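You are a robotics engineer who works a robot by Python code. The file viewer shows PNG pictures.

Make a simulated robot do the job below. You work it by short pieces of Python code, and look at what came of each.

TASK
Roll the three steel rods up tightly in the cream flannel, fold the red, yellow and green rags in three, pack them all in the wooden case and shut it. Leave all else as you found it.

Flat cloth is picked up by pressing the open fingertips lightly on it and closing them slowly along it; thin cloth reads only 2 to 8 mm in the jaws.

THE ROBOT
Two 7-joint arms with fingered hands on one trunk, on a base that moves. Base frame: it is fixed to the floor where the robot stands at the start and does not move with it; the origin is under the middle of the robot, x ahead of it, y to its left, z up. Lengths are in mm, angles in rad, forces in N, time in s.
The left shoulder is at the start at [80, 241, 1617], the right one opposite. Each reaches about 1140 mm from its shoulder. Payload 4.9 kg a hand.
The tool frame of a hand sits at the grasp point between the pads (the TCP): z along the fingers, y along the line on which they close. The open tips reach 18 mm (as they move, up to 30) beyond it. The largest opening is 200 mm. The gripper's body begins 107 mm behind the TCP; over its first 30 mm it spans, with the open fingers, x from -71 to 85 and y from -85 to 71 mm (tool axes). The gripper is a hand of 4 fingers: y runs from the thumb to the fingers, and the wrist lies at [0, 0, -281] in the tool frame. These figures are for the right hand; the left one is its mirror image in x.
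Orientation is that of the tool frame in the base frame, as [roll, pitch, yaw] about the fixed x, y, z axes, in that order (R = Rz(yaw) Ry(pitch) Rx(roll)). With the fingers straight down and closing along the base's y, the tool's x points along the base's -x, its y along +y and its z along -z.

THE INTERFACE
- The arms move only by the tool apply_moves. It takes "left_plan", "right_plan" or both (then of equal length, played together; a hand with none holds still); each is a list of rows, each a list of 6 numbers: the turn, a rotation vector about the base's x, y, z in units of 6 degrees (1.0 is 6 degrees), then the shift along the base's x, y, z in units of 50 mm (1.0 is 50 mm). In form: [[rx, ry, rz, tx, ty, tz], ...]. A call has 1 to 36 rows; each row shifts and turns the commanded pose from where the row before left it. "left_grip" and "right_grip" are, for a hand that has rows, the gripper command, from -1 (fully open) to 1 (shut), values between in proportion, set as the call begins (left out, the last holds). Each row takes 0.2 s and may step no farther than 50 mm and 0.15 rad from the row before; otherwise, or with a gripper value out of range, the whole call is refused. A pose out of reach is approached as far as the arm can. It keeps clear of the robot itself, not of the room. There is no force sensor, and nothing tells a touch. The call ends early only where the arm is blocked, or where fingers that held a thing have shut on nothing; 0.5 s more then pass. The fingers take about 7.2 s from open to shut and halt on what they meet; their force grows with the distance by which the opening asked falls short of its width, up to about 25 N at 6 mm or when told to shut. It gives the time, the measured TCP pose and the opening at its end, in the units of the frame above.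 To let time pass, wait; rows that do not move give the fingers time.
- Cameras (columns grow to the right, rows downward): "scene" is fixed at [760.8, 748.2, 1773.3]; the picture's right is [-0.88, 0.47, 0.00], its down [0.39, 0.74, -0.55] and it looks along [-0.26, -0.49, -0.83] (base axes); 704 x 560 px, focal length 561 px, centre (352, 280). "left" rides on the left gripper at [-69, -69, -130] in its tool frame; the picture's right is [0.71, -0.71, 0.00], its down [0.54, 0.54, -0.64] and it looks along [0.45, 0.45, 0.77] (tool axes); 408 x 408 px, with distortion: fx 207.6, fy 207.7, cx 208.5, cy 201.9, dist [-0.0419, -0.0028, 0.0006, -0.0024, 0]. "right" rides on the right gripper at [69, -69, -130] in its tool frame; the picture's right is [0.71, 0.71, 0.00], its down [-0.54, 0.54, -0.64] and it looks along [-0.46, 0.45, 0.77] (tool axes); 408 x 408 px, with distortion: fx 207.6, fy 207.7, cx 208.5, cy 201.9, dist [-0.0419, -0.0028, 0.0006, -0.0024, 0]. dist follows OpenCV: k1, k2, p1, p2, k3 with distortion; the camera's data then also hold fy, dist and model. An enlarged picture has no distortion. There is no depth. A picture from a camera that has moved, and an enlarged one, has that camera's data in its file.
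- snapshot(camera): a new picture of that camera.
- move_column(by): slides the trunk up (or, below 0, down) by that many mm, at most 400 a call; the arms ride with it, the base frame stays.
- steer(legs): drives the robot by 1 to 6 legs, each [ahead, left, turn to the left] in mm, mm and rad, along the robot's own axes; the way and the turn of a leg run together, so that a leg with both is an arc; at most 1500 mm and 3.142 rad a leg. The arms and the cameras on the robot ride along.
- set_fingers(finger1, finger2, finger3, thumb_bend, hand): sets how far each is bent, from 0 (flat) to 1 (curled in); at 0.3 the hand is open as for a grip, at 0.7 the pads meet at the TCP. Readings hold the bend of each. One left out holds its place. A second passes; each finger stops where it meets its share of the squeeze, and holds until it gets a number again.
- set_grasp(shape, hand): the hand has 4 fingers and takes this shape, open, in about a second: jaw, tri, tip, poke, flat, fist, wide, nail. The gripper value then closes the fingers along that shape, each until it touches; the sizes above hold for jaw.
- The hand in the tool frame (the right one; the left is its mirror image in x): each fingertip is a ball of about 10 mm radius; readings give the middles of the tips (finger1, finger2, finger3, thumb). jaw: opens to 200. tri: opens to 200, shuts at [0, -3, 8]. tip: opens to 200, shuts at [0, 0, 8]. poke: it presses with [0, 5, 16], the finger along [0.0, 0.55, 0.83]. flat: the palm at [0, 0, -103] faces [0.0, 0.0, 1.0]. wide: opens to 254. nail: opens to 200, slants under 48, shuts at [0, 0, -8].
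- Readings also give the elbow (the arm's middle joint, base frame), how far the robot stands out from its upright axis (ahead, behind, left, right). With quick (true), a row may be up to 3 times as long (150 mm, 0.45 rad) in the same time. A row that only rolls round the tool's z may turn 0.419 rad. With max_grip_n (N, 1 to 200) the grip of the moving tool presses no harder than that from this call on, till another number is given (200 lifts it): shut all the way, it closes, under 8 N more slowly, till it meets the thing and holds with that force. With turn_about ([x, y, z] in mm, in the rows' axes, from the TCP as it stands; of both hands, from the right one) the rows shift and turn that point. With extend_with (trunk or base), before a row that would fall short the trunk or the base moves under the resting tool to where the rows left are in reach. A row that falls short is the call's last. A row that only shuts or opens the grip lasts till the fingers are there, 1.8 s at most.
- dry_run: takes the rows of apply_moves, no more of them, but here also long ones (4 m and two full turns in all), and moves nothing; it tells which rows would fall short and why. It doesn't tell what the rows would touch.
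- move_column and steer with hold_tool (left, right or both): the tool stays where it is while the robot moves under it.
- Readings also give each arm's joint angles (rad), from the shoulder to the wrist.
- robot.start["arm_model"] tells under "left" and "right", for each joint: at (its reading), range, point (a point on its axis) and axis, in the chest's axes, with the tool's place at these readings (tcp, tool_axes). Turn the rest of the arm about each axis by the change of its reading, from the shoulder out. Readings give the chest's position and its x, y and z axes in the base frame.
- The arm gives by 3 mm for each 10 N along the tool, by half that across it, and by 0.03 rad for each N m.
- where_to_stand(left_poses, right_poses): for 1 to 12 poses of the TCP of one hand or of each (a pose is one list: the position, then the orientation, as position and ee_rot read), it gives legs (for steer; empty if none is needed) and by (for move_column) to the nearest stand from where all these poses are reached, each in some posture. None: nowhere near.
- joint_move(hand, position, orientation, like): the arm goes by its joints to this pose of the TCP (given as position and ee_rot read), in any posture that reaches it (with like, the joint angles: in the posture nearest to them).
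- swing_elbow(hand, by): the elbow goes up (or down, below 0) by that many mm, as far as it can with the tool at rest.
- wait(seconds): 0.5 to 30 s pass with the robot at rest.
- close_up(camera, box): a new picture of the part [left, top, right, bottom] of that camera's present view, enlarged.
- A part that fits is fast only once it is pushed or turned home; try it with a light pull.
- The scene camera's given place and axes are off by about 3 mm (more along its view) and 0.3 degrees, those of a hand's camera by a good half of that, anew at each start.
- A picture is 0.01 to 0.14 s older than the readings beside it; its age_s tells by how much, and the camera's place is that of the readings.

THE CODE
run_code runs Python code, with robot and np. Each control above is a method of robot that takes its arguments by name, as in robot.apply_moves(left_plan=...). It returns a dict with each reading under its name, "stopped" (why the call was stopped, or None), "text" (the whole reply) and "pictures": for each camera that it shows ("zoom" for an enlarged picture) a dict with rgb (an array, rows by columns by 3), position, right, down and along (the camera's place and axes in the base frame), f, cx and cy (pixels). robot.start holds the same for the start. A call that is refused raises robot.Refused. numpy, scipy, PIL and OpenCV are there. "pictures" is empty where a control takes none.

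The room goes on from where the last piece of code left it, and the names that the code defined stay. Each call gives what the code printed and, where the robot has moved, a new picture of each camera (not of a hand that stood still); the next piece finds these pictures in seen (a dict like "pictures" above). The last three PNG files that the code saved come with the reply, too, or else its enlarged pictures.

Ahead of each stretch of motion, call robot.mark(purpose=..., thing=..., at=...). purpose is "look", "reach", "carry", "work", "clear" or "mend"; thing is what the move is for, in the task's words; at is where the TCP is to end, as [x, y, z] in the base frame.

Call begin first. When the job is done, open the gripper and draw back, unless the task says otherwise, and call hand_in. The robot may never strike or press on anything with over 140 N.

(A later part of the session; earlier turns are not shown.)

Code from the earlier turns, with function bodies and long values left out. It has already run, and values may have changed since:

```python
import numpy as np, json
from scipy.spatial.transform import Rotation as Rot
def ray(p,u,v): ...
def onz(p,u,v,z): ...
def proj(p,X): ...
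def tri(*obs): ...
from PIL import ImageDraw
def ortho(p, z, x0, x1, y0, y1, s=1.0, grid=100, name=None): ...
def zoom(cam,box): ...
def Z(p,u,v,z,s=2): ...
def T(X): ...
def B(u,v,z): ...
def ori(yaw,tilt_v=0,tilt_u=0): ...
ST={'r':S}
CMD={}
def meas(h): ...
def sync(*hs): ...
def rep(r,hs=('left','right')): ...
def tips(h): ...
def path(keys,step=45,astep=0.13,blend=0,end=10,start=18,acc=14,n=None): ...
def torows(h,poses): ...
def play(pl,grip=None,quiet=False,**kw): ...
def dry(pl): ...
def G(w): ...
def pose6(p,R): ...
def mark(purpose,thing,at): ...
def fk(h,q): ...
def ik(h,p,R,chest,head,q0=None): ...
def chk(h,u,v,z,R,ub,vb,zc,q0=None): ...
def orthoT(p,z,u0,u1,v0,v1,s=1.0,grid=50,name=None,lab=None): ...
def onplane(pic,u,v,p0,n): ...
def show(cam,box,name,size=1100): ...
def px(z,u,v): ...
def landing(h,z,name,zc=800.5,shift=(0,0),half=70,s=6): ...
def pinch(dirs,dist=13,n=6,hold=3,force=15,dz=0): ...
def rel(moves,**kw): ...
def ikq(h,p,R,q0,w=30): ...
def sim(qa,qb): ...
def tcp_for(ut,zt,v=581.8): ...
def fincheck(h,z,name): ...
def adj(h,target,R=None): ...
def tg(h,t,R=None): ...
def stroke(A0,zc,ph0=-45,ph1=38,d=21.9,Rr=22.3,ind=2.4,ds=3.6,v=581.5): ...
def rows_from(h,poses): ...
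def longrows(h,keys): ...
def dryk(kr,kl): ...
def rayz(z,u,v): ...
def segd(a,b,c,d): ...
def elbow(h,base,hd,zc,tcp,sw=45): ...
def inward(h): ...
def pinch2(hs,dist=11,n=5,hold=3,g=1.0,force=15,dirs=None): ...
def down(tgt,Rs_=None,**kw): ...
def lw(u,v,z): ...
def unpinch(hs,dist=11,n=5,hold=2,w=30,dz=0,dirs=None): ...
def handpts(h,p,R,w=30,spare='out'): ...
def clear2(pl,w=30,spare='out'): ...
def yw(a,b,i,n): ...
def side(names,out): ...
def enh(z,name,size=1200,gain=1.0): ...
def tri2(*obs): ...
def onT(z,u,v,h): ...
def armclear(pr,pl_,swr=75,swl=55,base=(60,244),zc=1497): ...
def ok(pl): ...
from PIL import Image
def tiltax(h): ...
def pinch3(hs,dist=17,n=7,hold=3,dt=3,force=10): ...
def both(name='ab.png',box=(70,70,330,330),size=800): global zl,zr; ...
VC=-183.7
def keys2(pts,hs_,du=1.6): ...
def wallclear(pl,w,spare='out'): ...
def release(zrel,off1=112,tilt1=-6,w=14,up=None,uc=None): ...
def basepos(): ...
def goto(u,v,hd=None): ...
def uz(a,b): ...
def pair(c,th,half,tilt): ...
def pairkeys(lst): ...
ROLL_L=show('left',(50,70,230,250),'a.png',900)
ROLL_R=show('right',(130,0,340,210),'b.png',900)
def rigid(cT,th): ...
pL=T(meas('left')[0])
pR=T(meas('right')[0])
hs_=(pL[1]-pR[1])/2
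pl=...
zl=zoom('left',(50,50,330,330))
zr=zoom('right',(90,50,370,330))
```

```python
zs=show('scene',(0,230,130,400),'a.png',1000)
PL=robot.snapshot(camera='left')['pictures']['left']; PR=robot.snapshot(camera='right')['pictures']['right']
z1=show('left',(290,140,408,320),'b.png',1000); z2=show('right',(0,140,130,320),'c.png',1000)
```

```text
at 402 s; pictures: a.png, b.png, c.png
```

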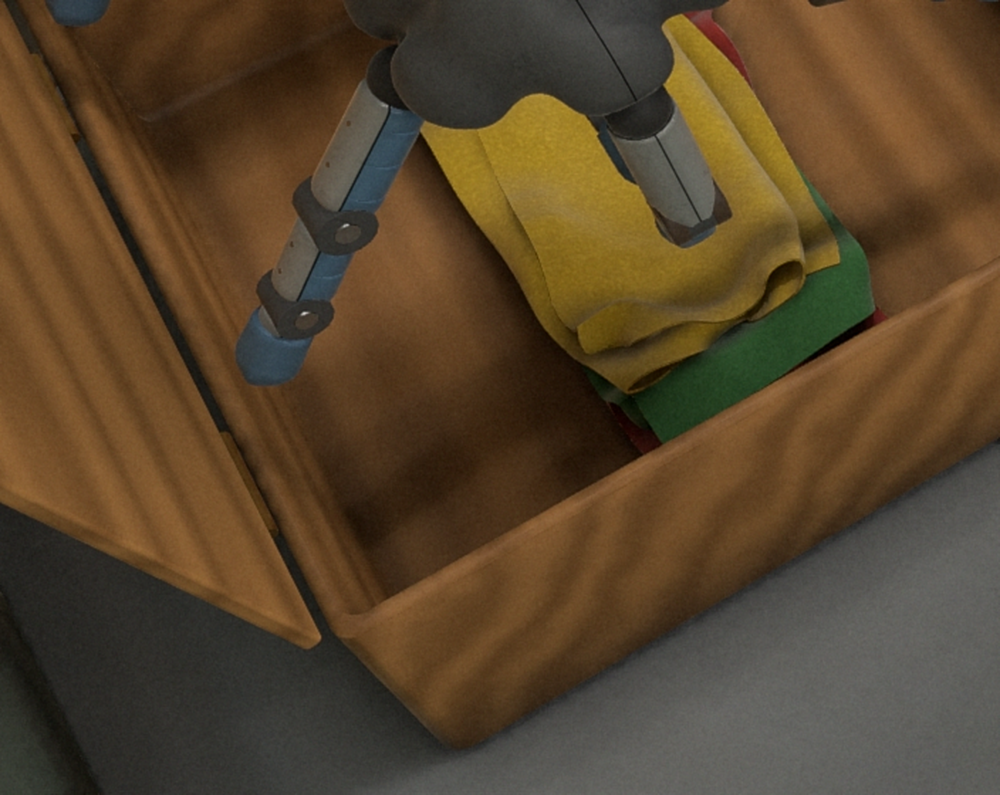

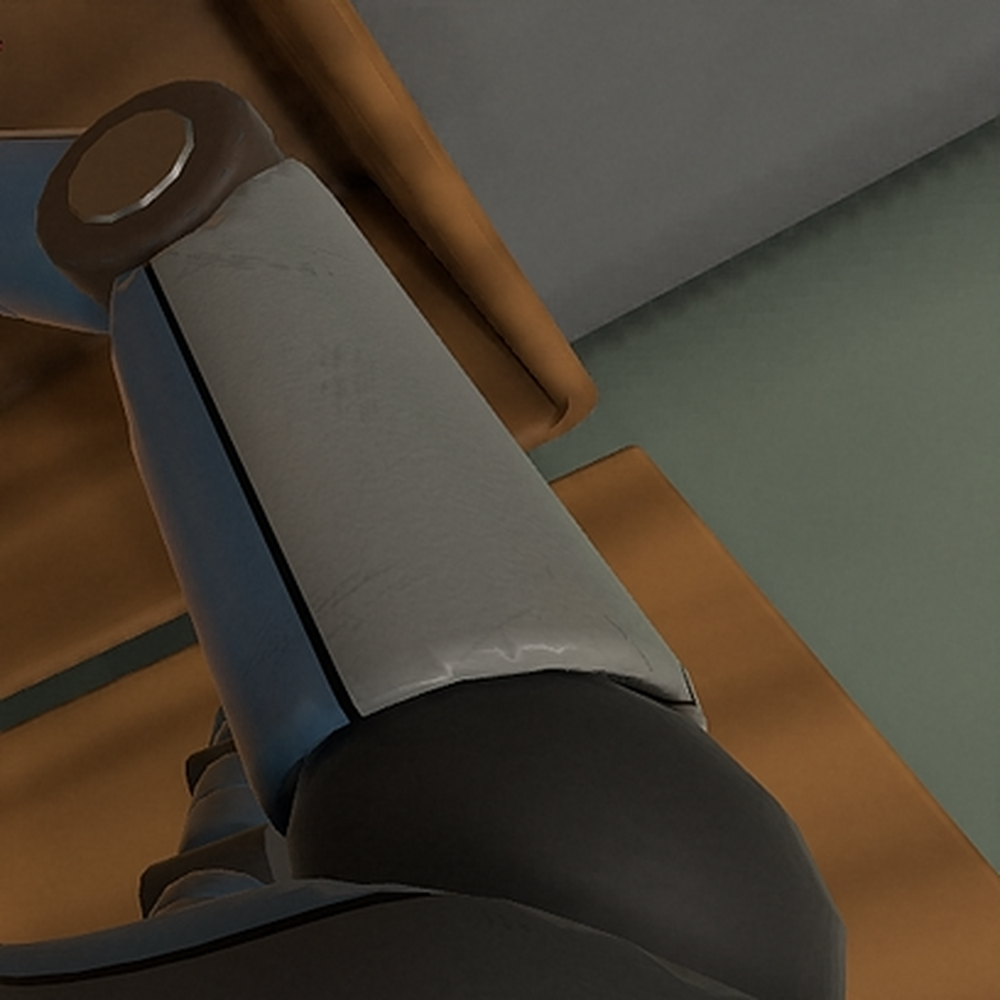

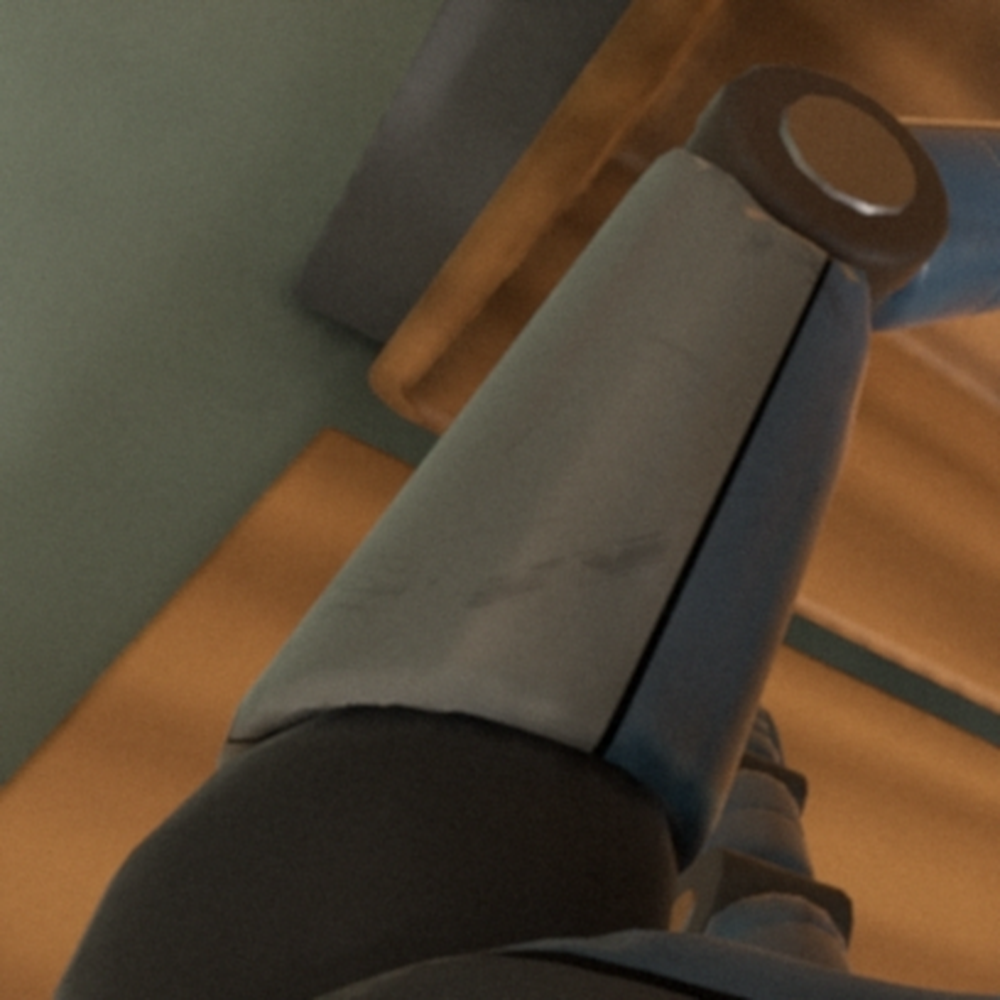

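```python
print('lid corner',tri2((zs,320,640),(z1,638,446)))
print('case corner',tri2((zs,337,628),(z1,597,400)))
def onV(z,x,y,v):
    o,d=rayz(z,x,y); O=T(o); D=T(o+d)-O; return np.round(O+D*(v-O[1])/D[1],1)
def onU(z,x,y,u):
    o,d=rayz(z,x,y); O=T(o); D=T(o+d)-O; return np.round(O+D*(u-O[0])/D[0],1)
for vv in (1,4,7):
    a=onV(zs,320,640,vv); b=onV(zs,0,490,vv); print(vv,a,b,np.degrees(np.arctan2(b[2]-a[2],-(b[0]-a[0]))), np.linalg.norm(b-a))
print('outer edge',onV(zs,310,648,4),onV(zs,0,503,4))
print('table back edge (left cam)',np.round(onT(z1,570,343,800.5)),np.round(onT(z1,999,115,800.5)),'(right cam corner)',np.round(onT(z2,295,298,800.5)))
print('table back edge (scene)',np.round(onT(zs,105,794,800.5)),np.round(onT(zs,0,592,800.5)))
print('lid right edge',onU(z2,330,430,1008),onV(z2,330,430,-376),onV(z2,0,790,-376))
print('lid left edge',onV(z1,638,446,2),onV(z1,999,878,2))
zs0=robot.snapshot(camera='scene')['pictures']['scene']; im=Image.fromarray(zs0['rgb']).crop((0,280,200,560)).resize((800,1120),Image.LANCZOS); im.point(lambda x:min(255,int(x*1.8))).save('a.png')
```

```text
lid corner (array([1008.4,    3.2,  916.8]), [0.8, 0.8])
case corner (array([1001.4,    0.6,  909.6]), [2.1, 2.1])
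1 [1008.7    1.   912.3] [1043.     1.  1065.2] 102.64381950219939 156.7000319081015
4 [1008.1    4.   916.6] [1042.2    4.  1068.7] 102.63645395691847 155.87565557199756
7 [1007.4    7.   920.9] [1041.4    7.  1072.2] 102.6650637650424 155.07317627494456
outer edge [1012.3    4.   915.5] [1044.9    4.  1063.5]
table back edge (left cam) [1119.   14.  800.] [1117.  133.  800.] (right cam corner) [1128. -419.  800.]
table back edge (scene) [1117.  -66.  800.] [1120. -178.  800.]
lid right edge [1008.  -376.2  915.2] [1005.5 -376.   916.9] [1004.4 -376.   996.6]
lid left edge [996.9   2.  924.9] [1018.     2.  1004.8]
at 402 s; pictures: a.png
```

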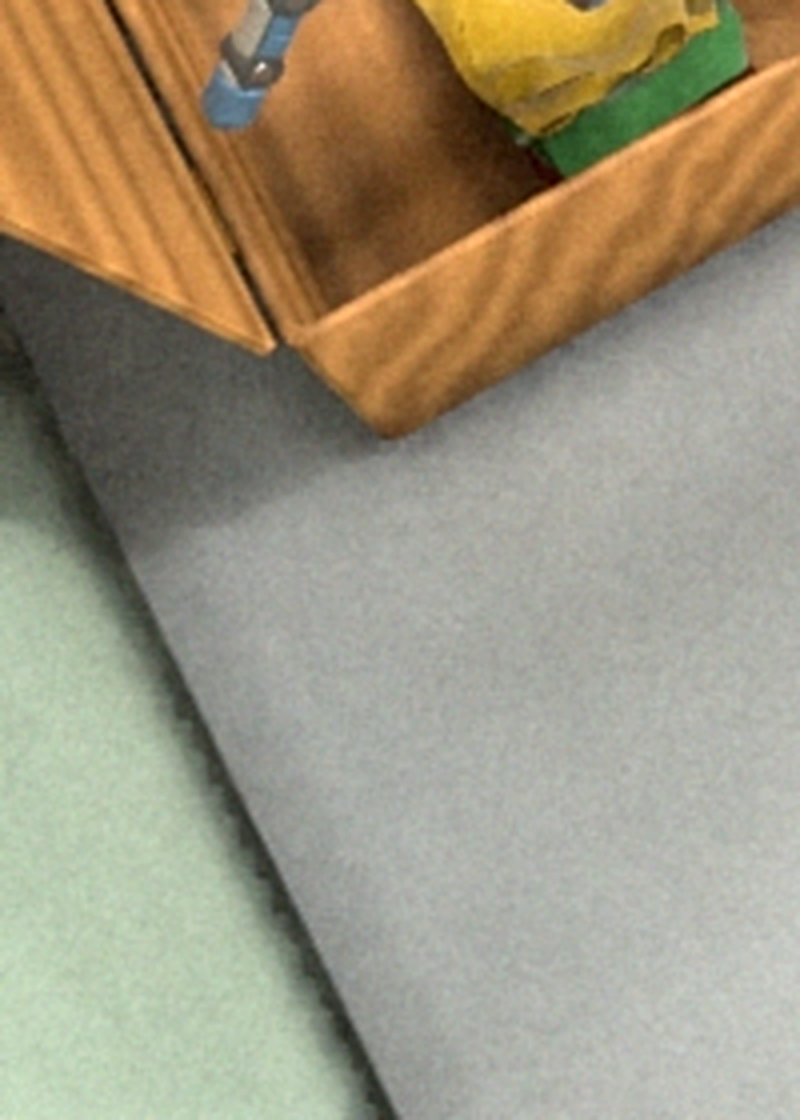

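```python
zw=show('right',(0,0,130,130),'c.png',800)
orthoT(ROLL_L,813,650,830,540,740,4,grid=10,name='a.png'); orthoT(ROLL_R,813,650,830,390,740,4,grid=10,name='b.png')
Image.fromarray(np.vstack([np.array(Image.open('b.png')),np.pad(np.array(Image.open('a.png')),((0,0),(0,600),(0,0)))])).save('ab.png')
zq=show('scene',(320,440,460,560),'a.png',900)
Image.open('c.png').save('c.png')
```

```text
at 402 s; pictures: ab.png, a.png, c.png
```

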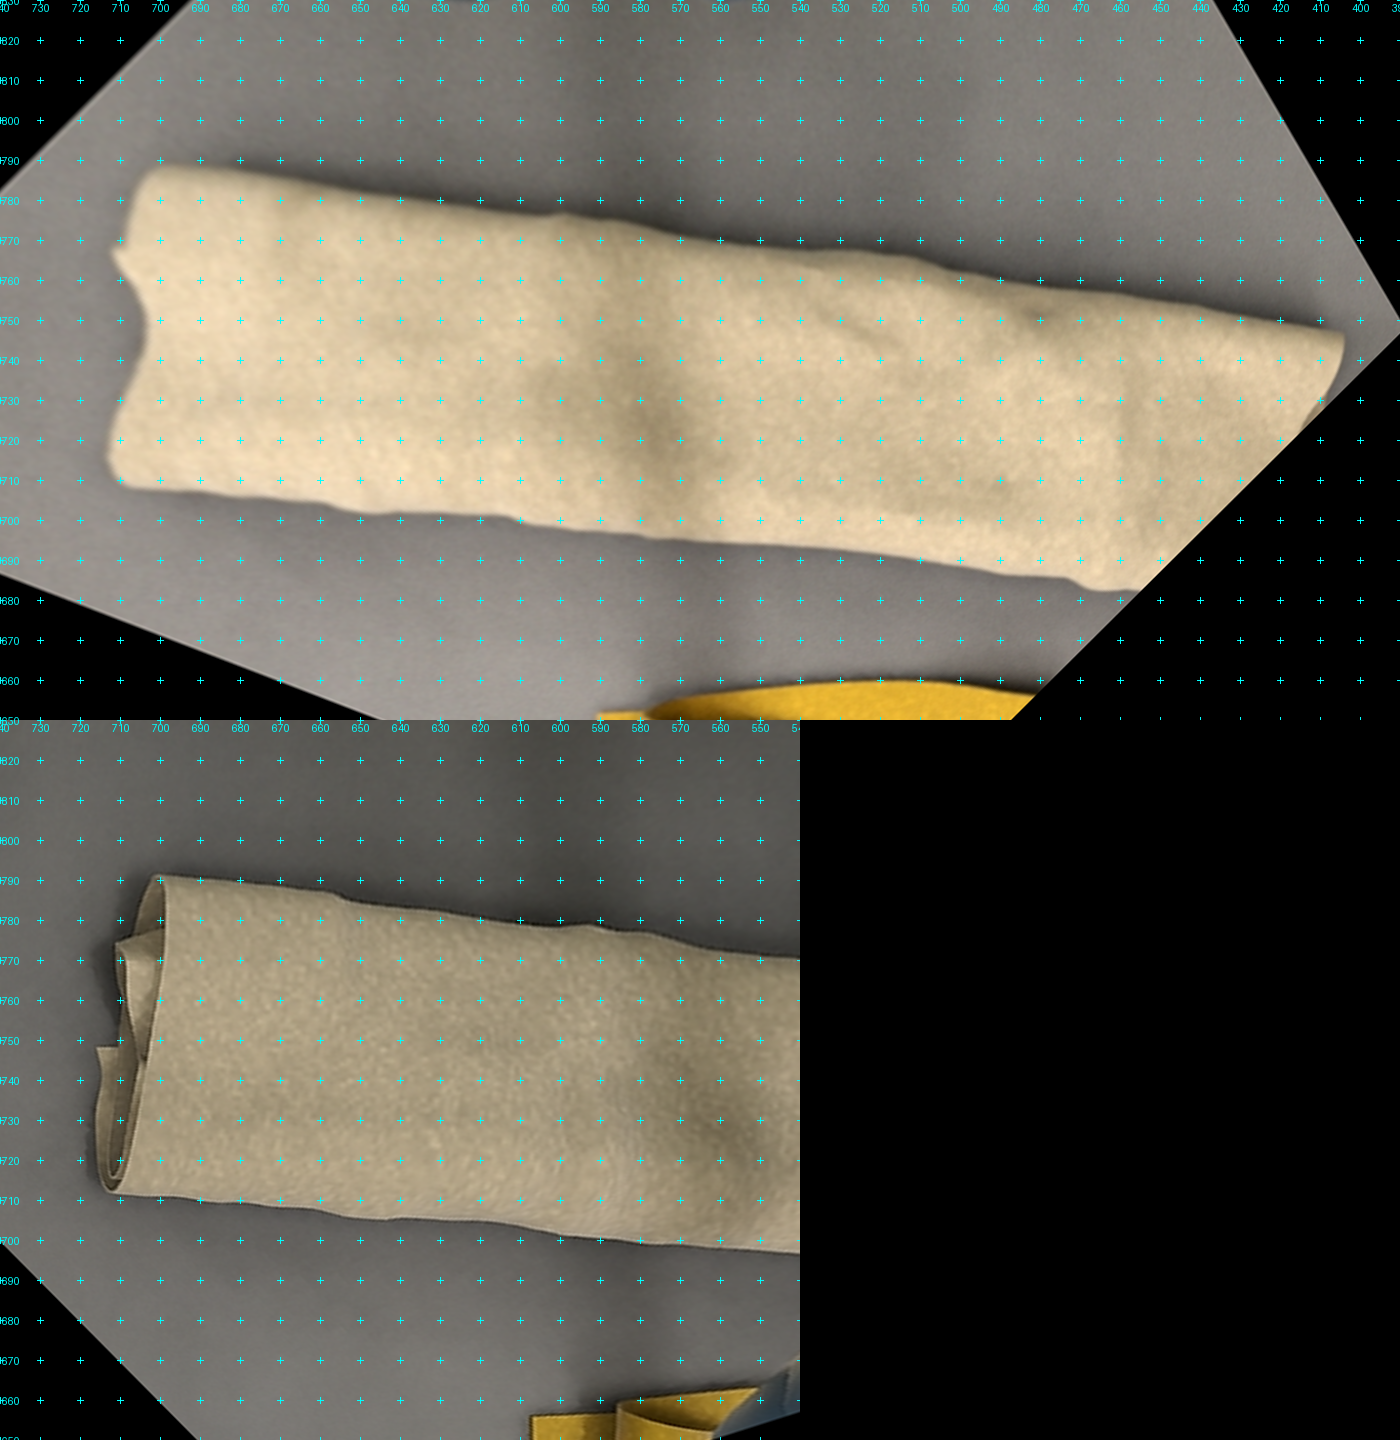

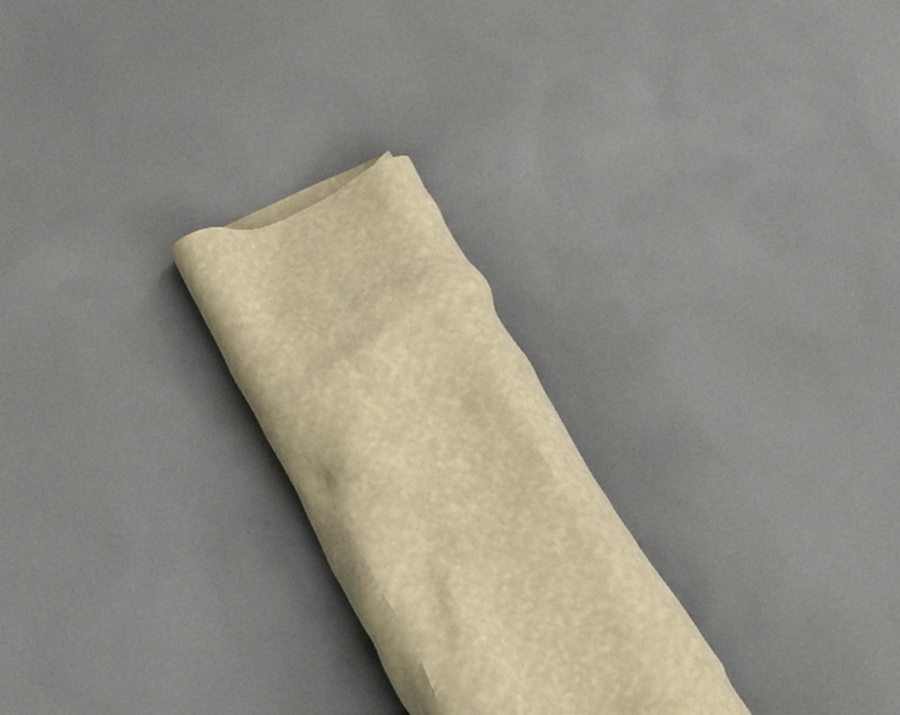

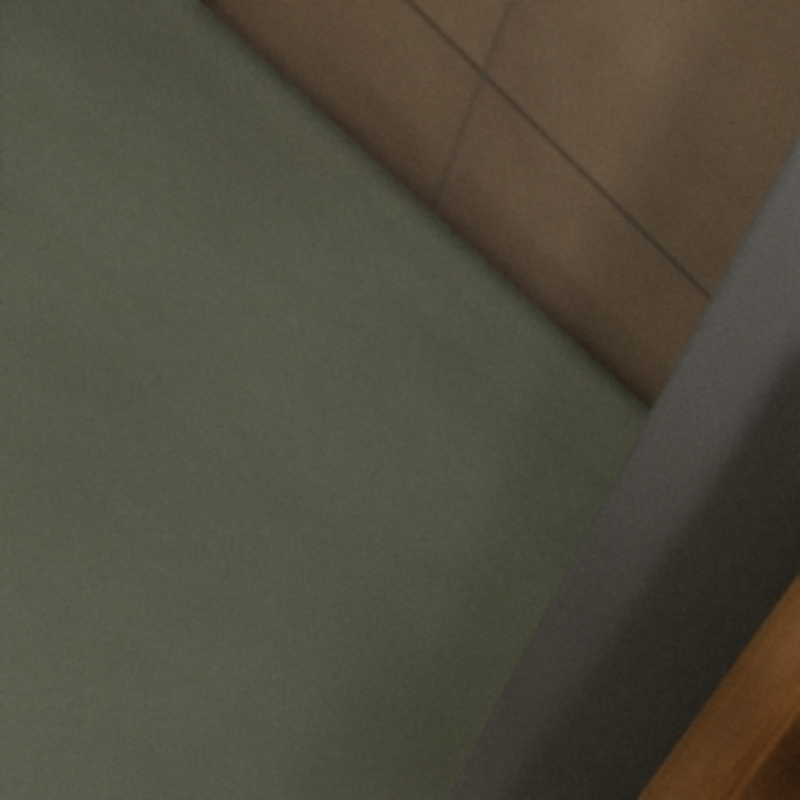

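```python
print('wall',np.round(onT(zw,205,2,0)),np.round(onT(zw,650,408,0)))
(bu,bv),hd=basepos(); sh=np.array([bu-72,bv+40,0])   # emulate base at (72,-40)
def Rhand(zdir,ydir):
    z=B(*zdir); z/=np.linalg.norm(z); y=B(*ydir); y-=z*(y@z); y/=np.linalg.norm(y); return Rot.from_matrix(np.c_[np.cross(y,z),y,z])
seq=[((735,566,900),ori(-232)),((735,566,820),ori(-232)),((735,566,1000),ori(-232)),((780,-172,1000),ori(-226)),((730,-172,828),ori(-226)),((730,-172,960),ori(-226))]
pl={'left':[(B(*(np.array(p)+sh)),R) for p,R in seq]}
print(robot.dry_run(left_plan=longrows('left',pl['left']))['text'])
```

```text
wall [1146. -948.    0.] [1142. -623.    0.]
left hand would fall short: row 4, 5, 6 (row 4: the arm would meet the other arm; short by 85.0 mm and 0.0 rad; the last pose is in reach with the trunk moved by 50.0 mm; with extend_with the robot looks for a place from which the rows are in reach)
left fingertips at the last pose, as now bent (base frame): [[644.0, -100.0, 972.0], [752.0, -199.0, 952.0], [880.0, -271.0, 973.0], [771.0, -172.0, 952.0]]
at 402 s; pictures: scene
```

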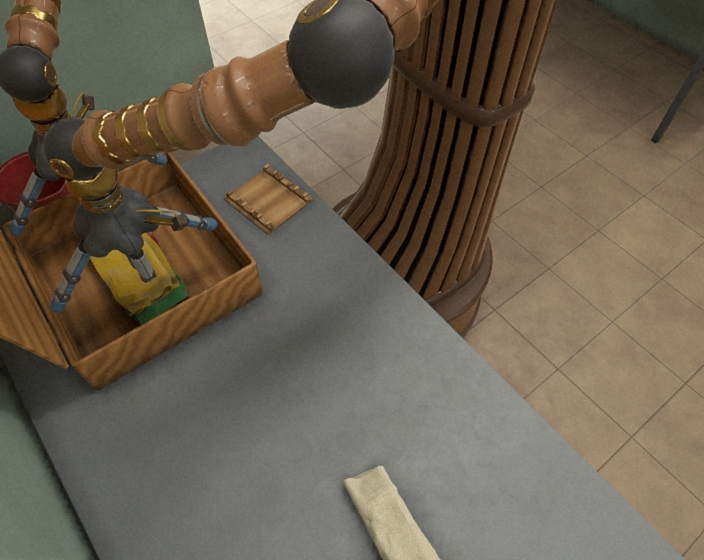

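```python
HU,HZ=1007.,911.
def lidpt(phi,r,n=3.):
    """point at radius r along the lid, n off its inner face toward the outer side"""
    p=np.radians(phi); e=np.array([-np.cos(p),0,np.sin(p)]); no=np.array([np.sin(p),0,np.cos(p)])
    return np.array([HU,0,HZ])+r*e+n*no,e,no
def lidpose(phi,r,vv,a,b):
    """hand points along -v, turned by a toward the lid's outer normal and by b toward the hinge; y toward the outer side"""
    c,e,no=lidpt(phi,r); a,b=np.radians(a),np.radians(b)
    z=np.array([0,-1.,0])*np.cos(a)*np.cos(b)+no*np.sin(a)-e*np.cos(a)*np.sin(b)
    R=Rhand(z,no); c=c+[0,vv,0]
    return B(*c)-R.apply([0,0,8]),R
arc=[(102.6,220,40,28,20),(102.6,220,-22,28,20),(80,245,-22,20,15),(55,280,-22,5,5),(30,310,-20,-12,-10),(5,330,-14,-28,-25),(5,330,40,-28,-25)]
kl=[(B(*(np.array(p)+sh)),R) for p,R in seq]+[(B(*(np.array([800,60,1080])+sh)),Rhand((0.3,-0.5,-0.8),(1,0,0)))]+[(lidpose(*a)[0]+B(*sh),lidpose(*a)[1]) for a in arc]
kr=[(B(*(np.array([430,-430,1000])+sh)),ori(0))]*len(kl)
print(dryk(kr,kl))
for a in arc:
    p,R=lidpose(*a); print(a,np.round(T(p)),'z',np.round(T(R.apply([0,0,1])),2),'y',np.round(T(R.apply([0,1,0])),2),'wrist',np.round(T(p-R.apply([0,0,281]))),'cam',np.round(T(p+R.apply([-69,-69,-130]))))
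```

```text
every row is in reach
left fingertips at the last pose, as now bent (base frame): [[540.0, 70.0, 963.0], [674.0, 7.0, 958.0], [820.0, -5.0, 940.0], [675.0, 22.0, 928.0]]
right fingertips at the last pose, as now bent (base frame): [[368.0, -516.0, 1013.0], [508.0, -476.0, 992.0], [654.0, -466.0, 1014.0], [514.0, -508.0, 992.0]]
(102.6, 220, 40, 28, 20) [1055.   47. 1128.] z [ 0.4 -0.8 -0.4] y [ 0.9  0.4 -0. ] wrist [ 945.  280. 1240.] cam [ 956.  100. 1246.]
(102.6, 220, -22, 28, 20) [1055.  -15. 1128.] z [ 0.4 -0.8 -0.4] y [ 0.9  0.4 -0. ] wrist [ 945.  218. 1240.] cam [ 956.   38. 1246.]
(80, 245, -22, 20, 15) [ 964.  -15. 1154.] z [ 0.4 -0.9 -0.2] y [0.9 0.3 0.2] wrist [ 858.  240. 1205.] cam [ 841.   63. 1226.]
(55, 280, -22, 5, 5) [ 848.  -14. 1142.] z [ 0.1 -1.  -0. ] y [0.8 0.1 0.6] wrist [ 814.  265. 1148.] cam [ 737.  103. 1161.]
(30, 310, -20, -12, -10) [ 742.  -12. 1069.] z [-0.2 -1.  -0.1] y [ 0.5 -0.2  0.9] wrist [ 813.  258. 1096.] cam [ 684.  139. 1056.]
(5, 330, -14, -28, -25) [682.  -8. 946.] z [-0.4 -0.8 -0.4] y [-0.1 -0.4  0.9] wrist [ 798.  217. 1069.] cam [681. 155. 946.]
(5, 330, 40, -28, -25) [682.  46. 946.] z [-0.4 -0.8 -0.4] y [-0.1 -0.4  0.9] wrist [ 798.  271. 1069.] cam [681. 209. 946.]
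at 402 s; pictures: scene
```

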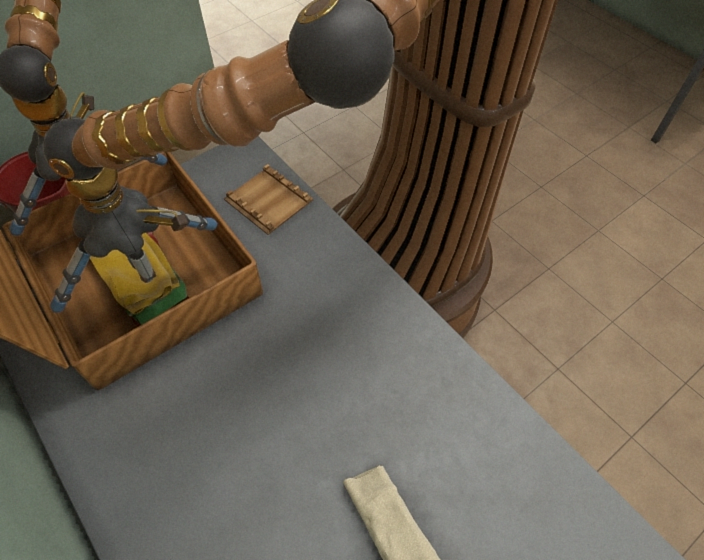

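```python
mark('reach','flannel roll',B(735,566,820))
goto(72,-40)
r=robot.set_grasp(shape='jaw',hand='left'); ST['r']=r; sync('left','right')
print(r['left_fingertips'],r['left_grip_width'])
kl=[tg('left',(790,330,945),ori(-207)),tg('left',(742,545,900),ori(-230)),tg('left',(735,566,860),ori(-232))]
kr=[tg('right',(690,-260,985),ori(0)),tg('right',(490,-400,1000),ori(0)),tg('right',(440,-430,1000),ori(0))]
pl=path({'left':kl,'right':kr},blend=20,end=10)
print(len(pl['left']),clear2(pl,150),ok(pl),[np.round(T(p)).tolist() for p,_ in pl['right']])
r=play(pl,grip={'left':G(150)})
print(r['left_fingertips'],np.round(tips('left'),1))
zl=zoom('left',(40,30,380,370)); im=orthoT(zl,812,640,830,440,720,4,grid=10); dr=ImageDraw.Draw(im)
for q in tips('left'):
    x=(720-q[1])*4;y=(830-q[0])*4; dr.ellipse([x-40,y-40,x+40,y+40],outline=(255,0,0))
im.save('a.png')
```

```text
None [ 70.  -37.4] 0.174 [array([837.5,  69.1, 948.3]), array([ 836. , -136.1,  948.3])]
[[-109.0, -0.2, 8.1], [-0.6, 109.0, 8.6], [110.2, 0.1, 7.8], [0.3, -109.6, 9.2]] 189.3
15 [27, 74, 141, 208, 275, 344, 413, 484, 557, 630, 703, 775, 825, 852, 863] True [[826.0, -147.0, 951.0], [809.0, -161.0, 955.0], [784.0, -182.0, 961.0], [760.0, -202.0, 968.0], [736.0, -223.0, 974.0], [711.0, -243.0, 980.0], [684.0, -265.0, 985.0], [648.0, -290.0, 989.0], [612.0, -316.0, 991.0], [575.0, -341.0, 994.0], [538.0, -367.0, 997.0], [501.0, -393.0, 999.0], [470.0, -413.0, 1000.0], [449.0, -425.0, 1000.0], [441.0, -430.0, 1000.0]]
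left t=408.9 T [734.1 566.4 859. ] err [-0.5  0.4 -0.4] rot err 0.2 w 148.8 jaw bend [0.4, 0.4, 0.4, 0.4] q [1.068, 1.349, -2.149, 1.122, 1.613, -0.955, -2.37]
right t=408.9 T [ 440.3 -429.9 1000.4] err [-0.3  0.6  0. ] rot err 0.2 w 14.1 tip bend [0.0, 0.68, 0.0, 0.67] q [1.491, 1.583, -2.246, 2.403, 1.04, -1.127, -0.541]
[[-84.0, 0.2, 8.0], [-0.3, 84.4, 8.9], [83.6, 0.0, 7.7], [0.1, -85.2, 7.6]] [[682.2 632.5 850.8]
 [667.3 514.7 850.4]
 [785.5 500.4 851.5]
 [801.3 618.7 851.1]]
at 409 s; pictures: scene, right, left, a.png
```

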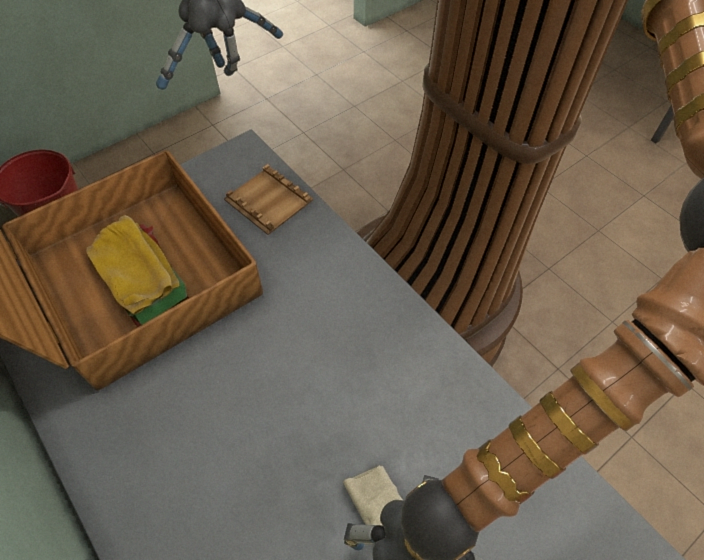

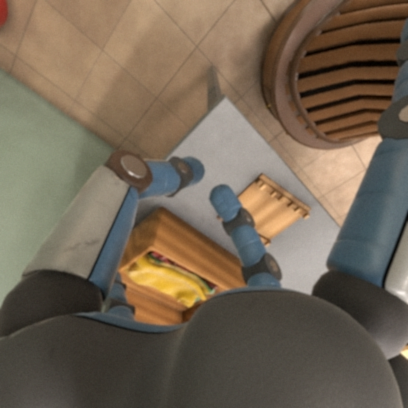

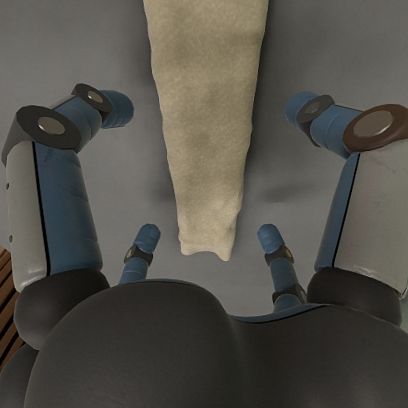

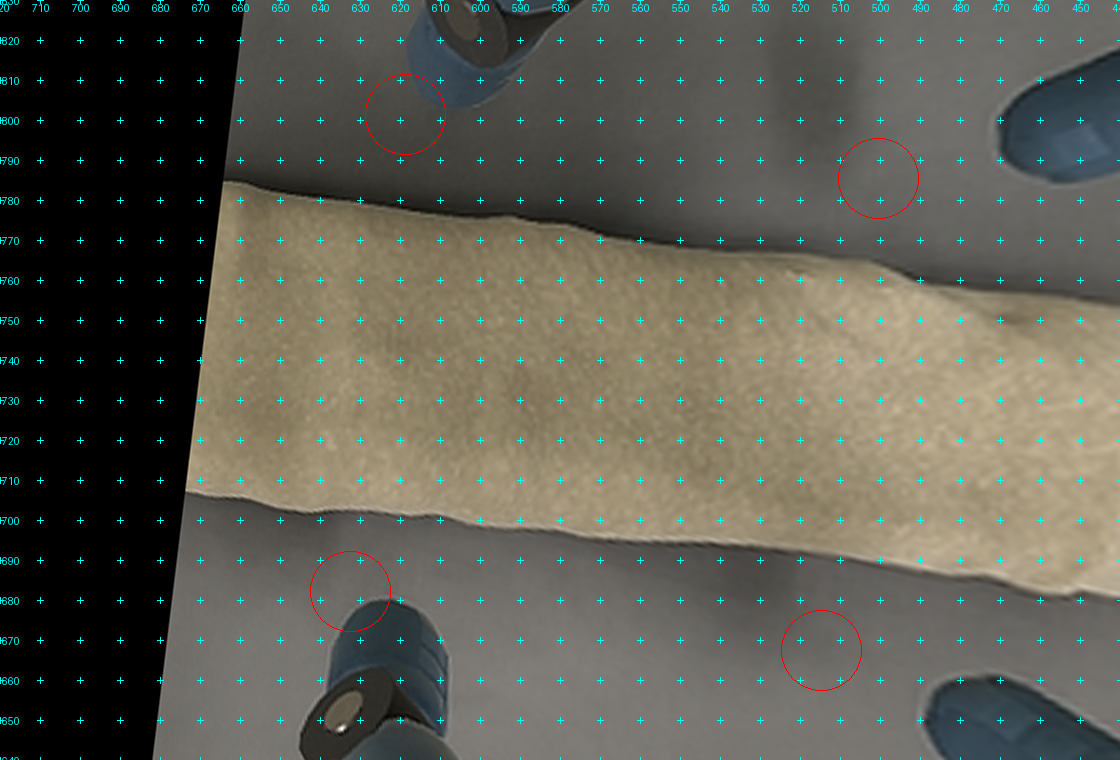

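```python
r=play(path({'left':[adj('left',(735,572,820.3),ori(-231))]},end=7,acc=8))
print(np.round(tips('left'),1))
r=play({'left':[CMD['left']]*9},grip={'left':1.0},max_grip_n=200)
print(r['left_fingertips'],np.round(tips('left'),1))
zl=show('left',(60,0,360,300),'a.png',1000); zs=show('scene',(320,440,460,560),'b.png',900)
```

```text
left t=409.9 T [735.3 571.9 820.5] err [-0.2  0.3 -0.2] rot err 0.2 w 148.8 jaw bend [0.4, 0.4, 0.4, 0.4] q [1.03, 1.283, -2.154, 1.007, 1.623, -0.925, -2.417]
[[682.6 637.3 812.5]
 [669.4 519.3 811.6]
 [787.7 506.8 812.8]
 [801.8 625.2 812.9]]
left t=415.0 T [736.6 573.8 827.5] err [1.1 2.1 6.8] rot err 0.6 w 52.6 jaw bend [0.64, 0.64, 0.65, 0.6] q [1.033, 1.293, -2.155, 1.018, 1.618, -0.927, -2.41]
[[-27.8, 14.0, 3.7], [-6.8, 29.6, 4.4], [24.9, -12.7, 3.2], [-0.5, -29.5, 4.9]] [[708.3 586.8 823.8]
 [709.2 560.6 822.9]
 [762.1 562.3 824.3]
 [759.3 592.6 822.9]]
at 415 s; pictures: scene, left, a.png, b.png
```

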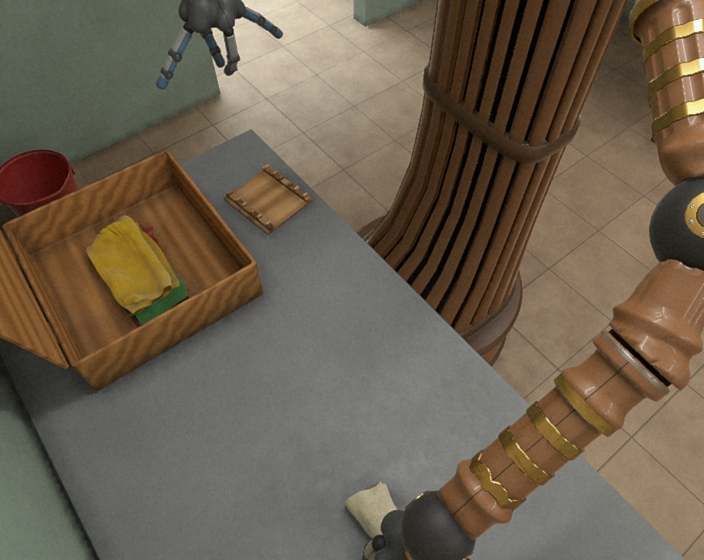

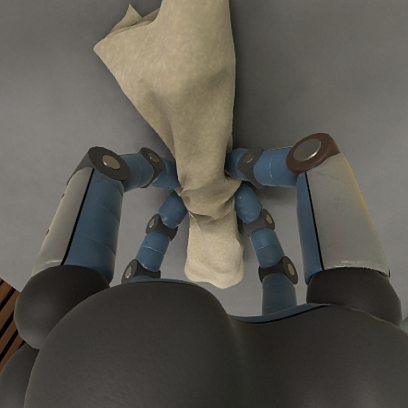

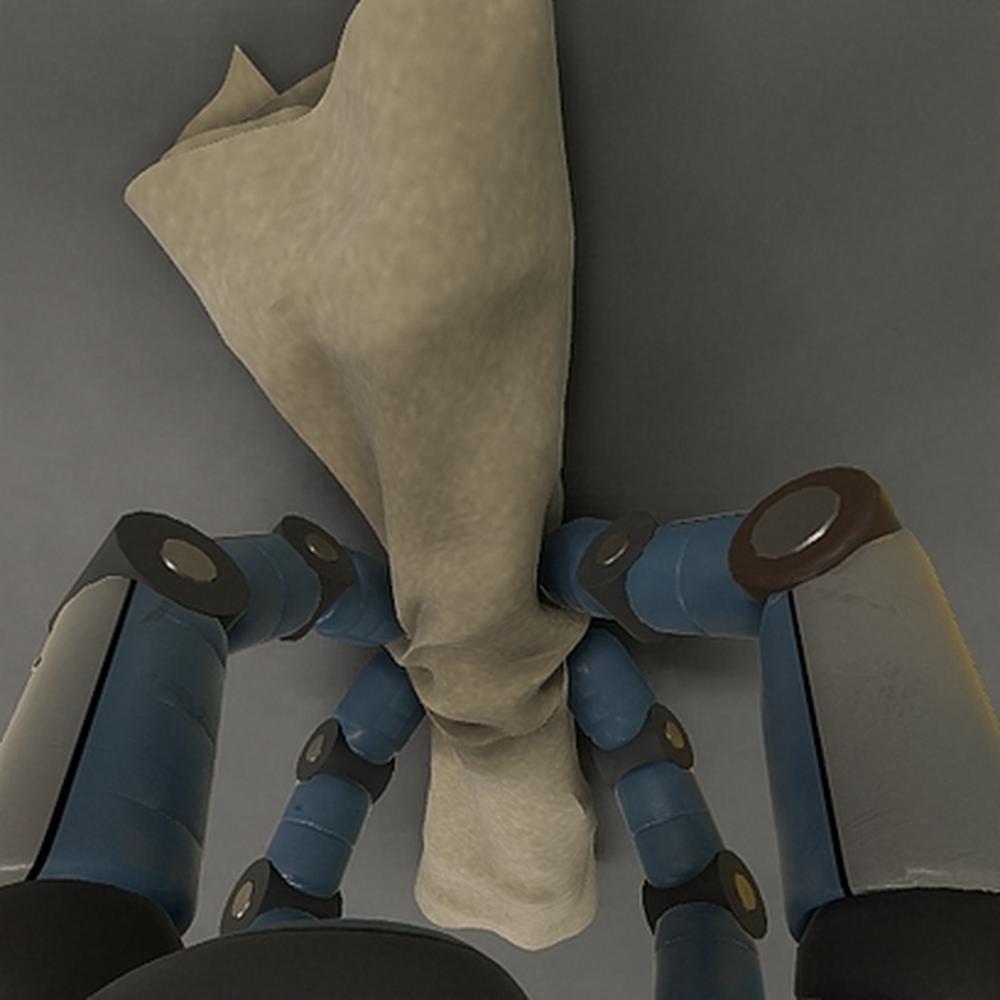

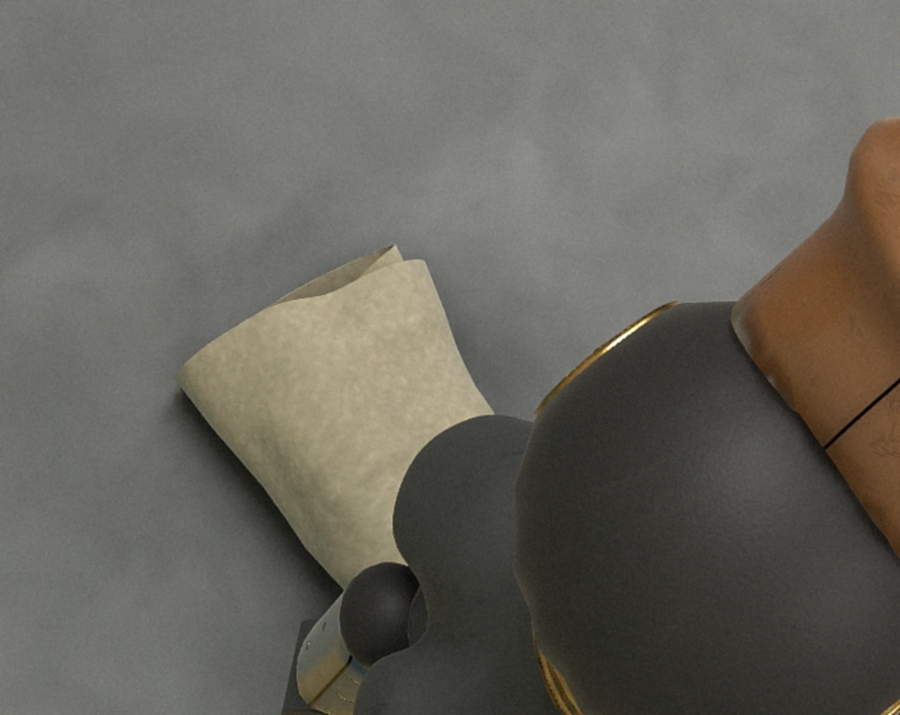

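```python
zl=zoom('left',(40,0,380,340)); 
im=orthoT(zl,822,660,820,400,730,4,grid=10); dr=ImageDraw.Draw(im)
for q in tips('left'):
    x=(730-q[1])*4;y=(820-q[0])*4; dr.ellipse([x-40,y-40,x+40,y+40],outline=(255,0,0))
im.save('a.png')
z1=show('left',(80,0,260,130),'b.png',1000); z2=show('left',(150,150,280,300),'c.png',1000)
print(np.round(T(np.array(zl['position']))))
```

```text
[747. 669. 958.]
at 415 s; pictures: a.png, b.png, c.png
```

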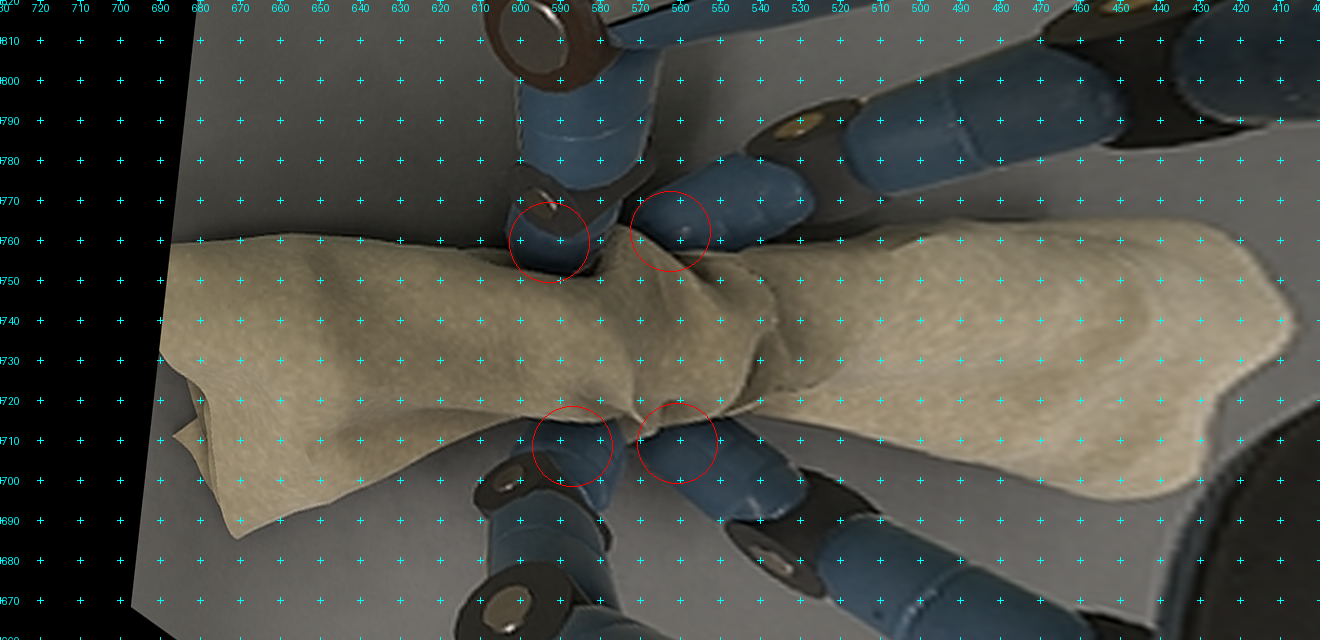

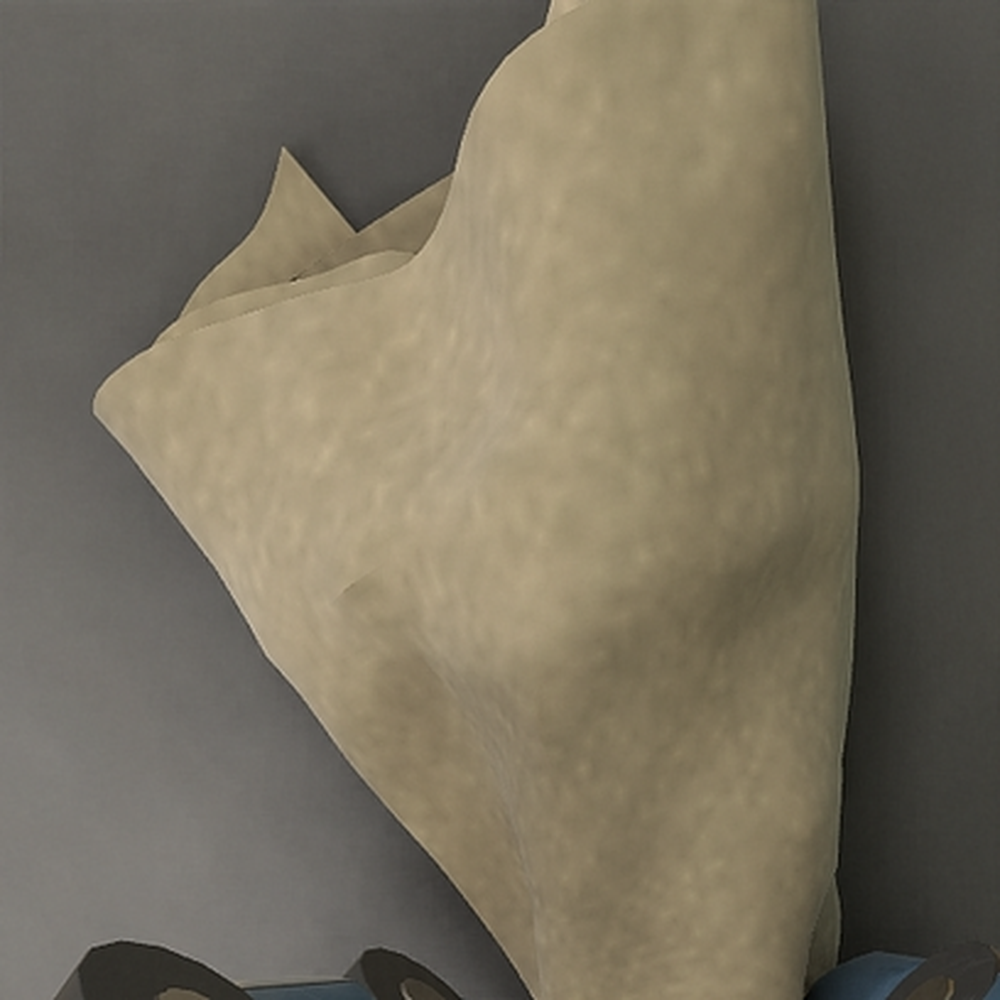

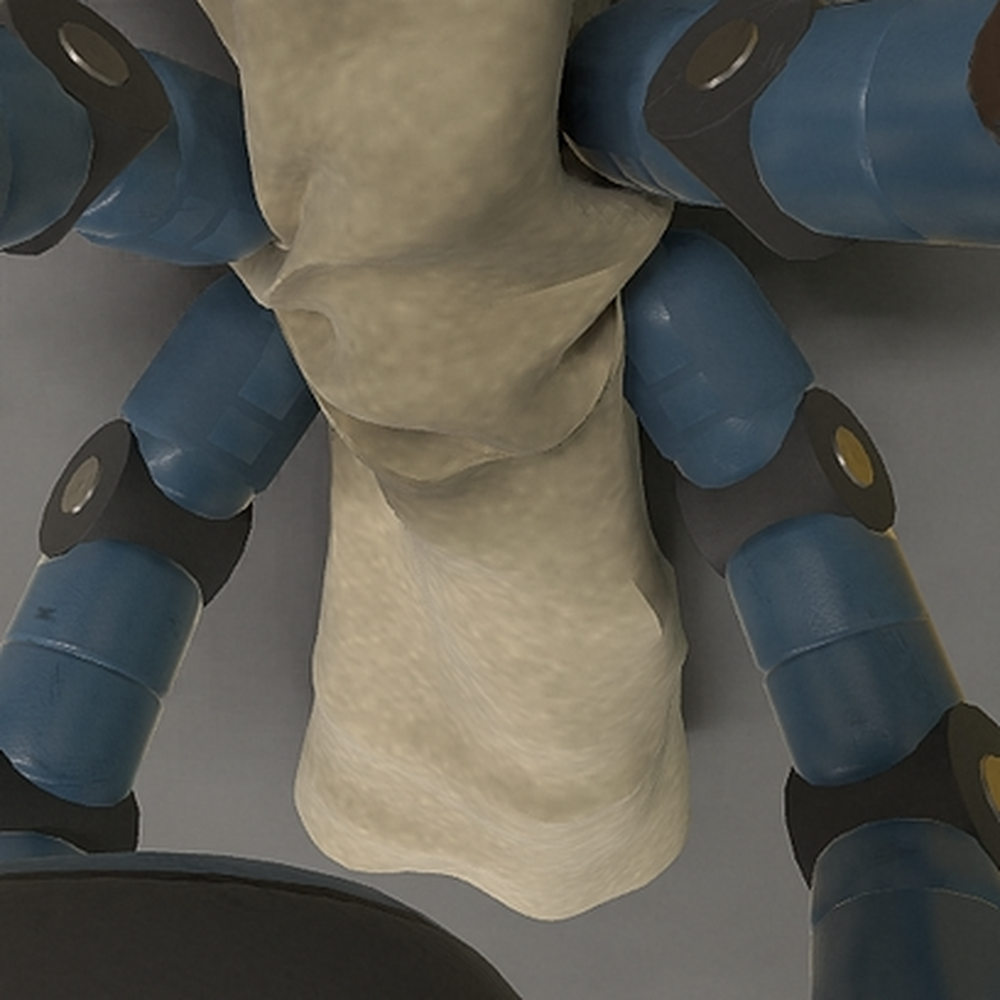

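```python
mark('carry','flannel roll',B(715,-172,838))
r=play(rel({'left':[(0,0,32)]},n=5,start=8,acc=0,end=8,step=8))
print(r['left_fingertips'],np.round(tips('left'),1))
zl=show('left',(60,0,360,300),'a.png',1000); zs=show('scene',(320,440,460,560),'b.png',900)
```

```text
left t=416.6 T [735.7 571.9 852.4] err [ 0.2  0.3 -0.3] rot err 0.2 w 39.1 jaw bend [0.68, 0.68, 0.7, 0.63] q [1.065, 1.333, -2.14, 1.096, 1.606, -0.956, -2.374]
[[-19.8, 10.8, 3.1], [-2.8, 20.8, 3.6], [16.0, -11.9, 1.9], [-0.5, -22.4, 5.0]] [[714.9 580.6 849.3]
 [717.8 561.  848.8]
 [755.  566.9 850.5]
 [752.9 586.3 847.4]]
at 417 s; pictures: scene, left, a.png, b.png
```

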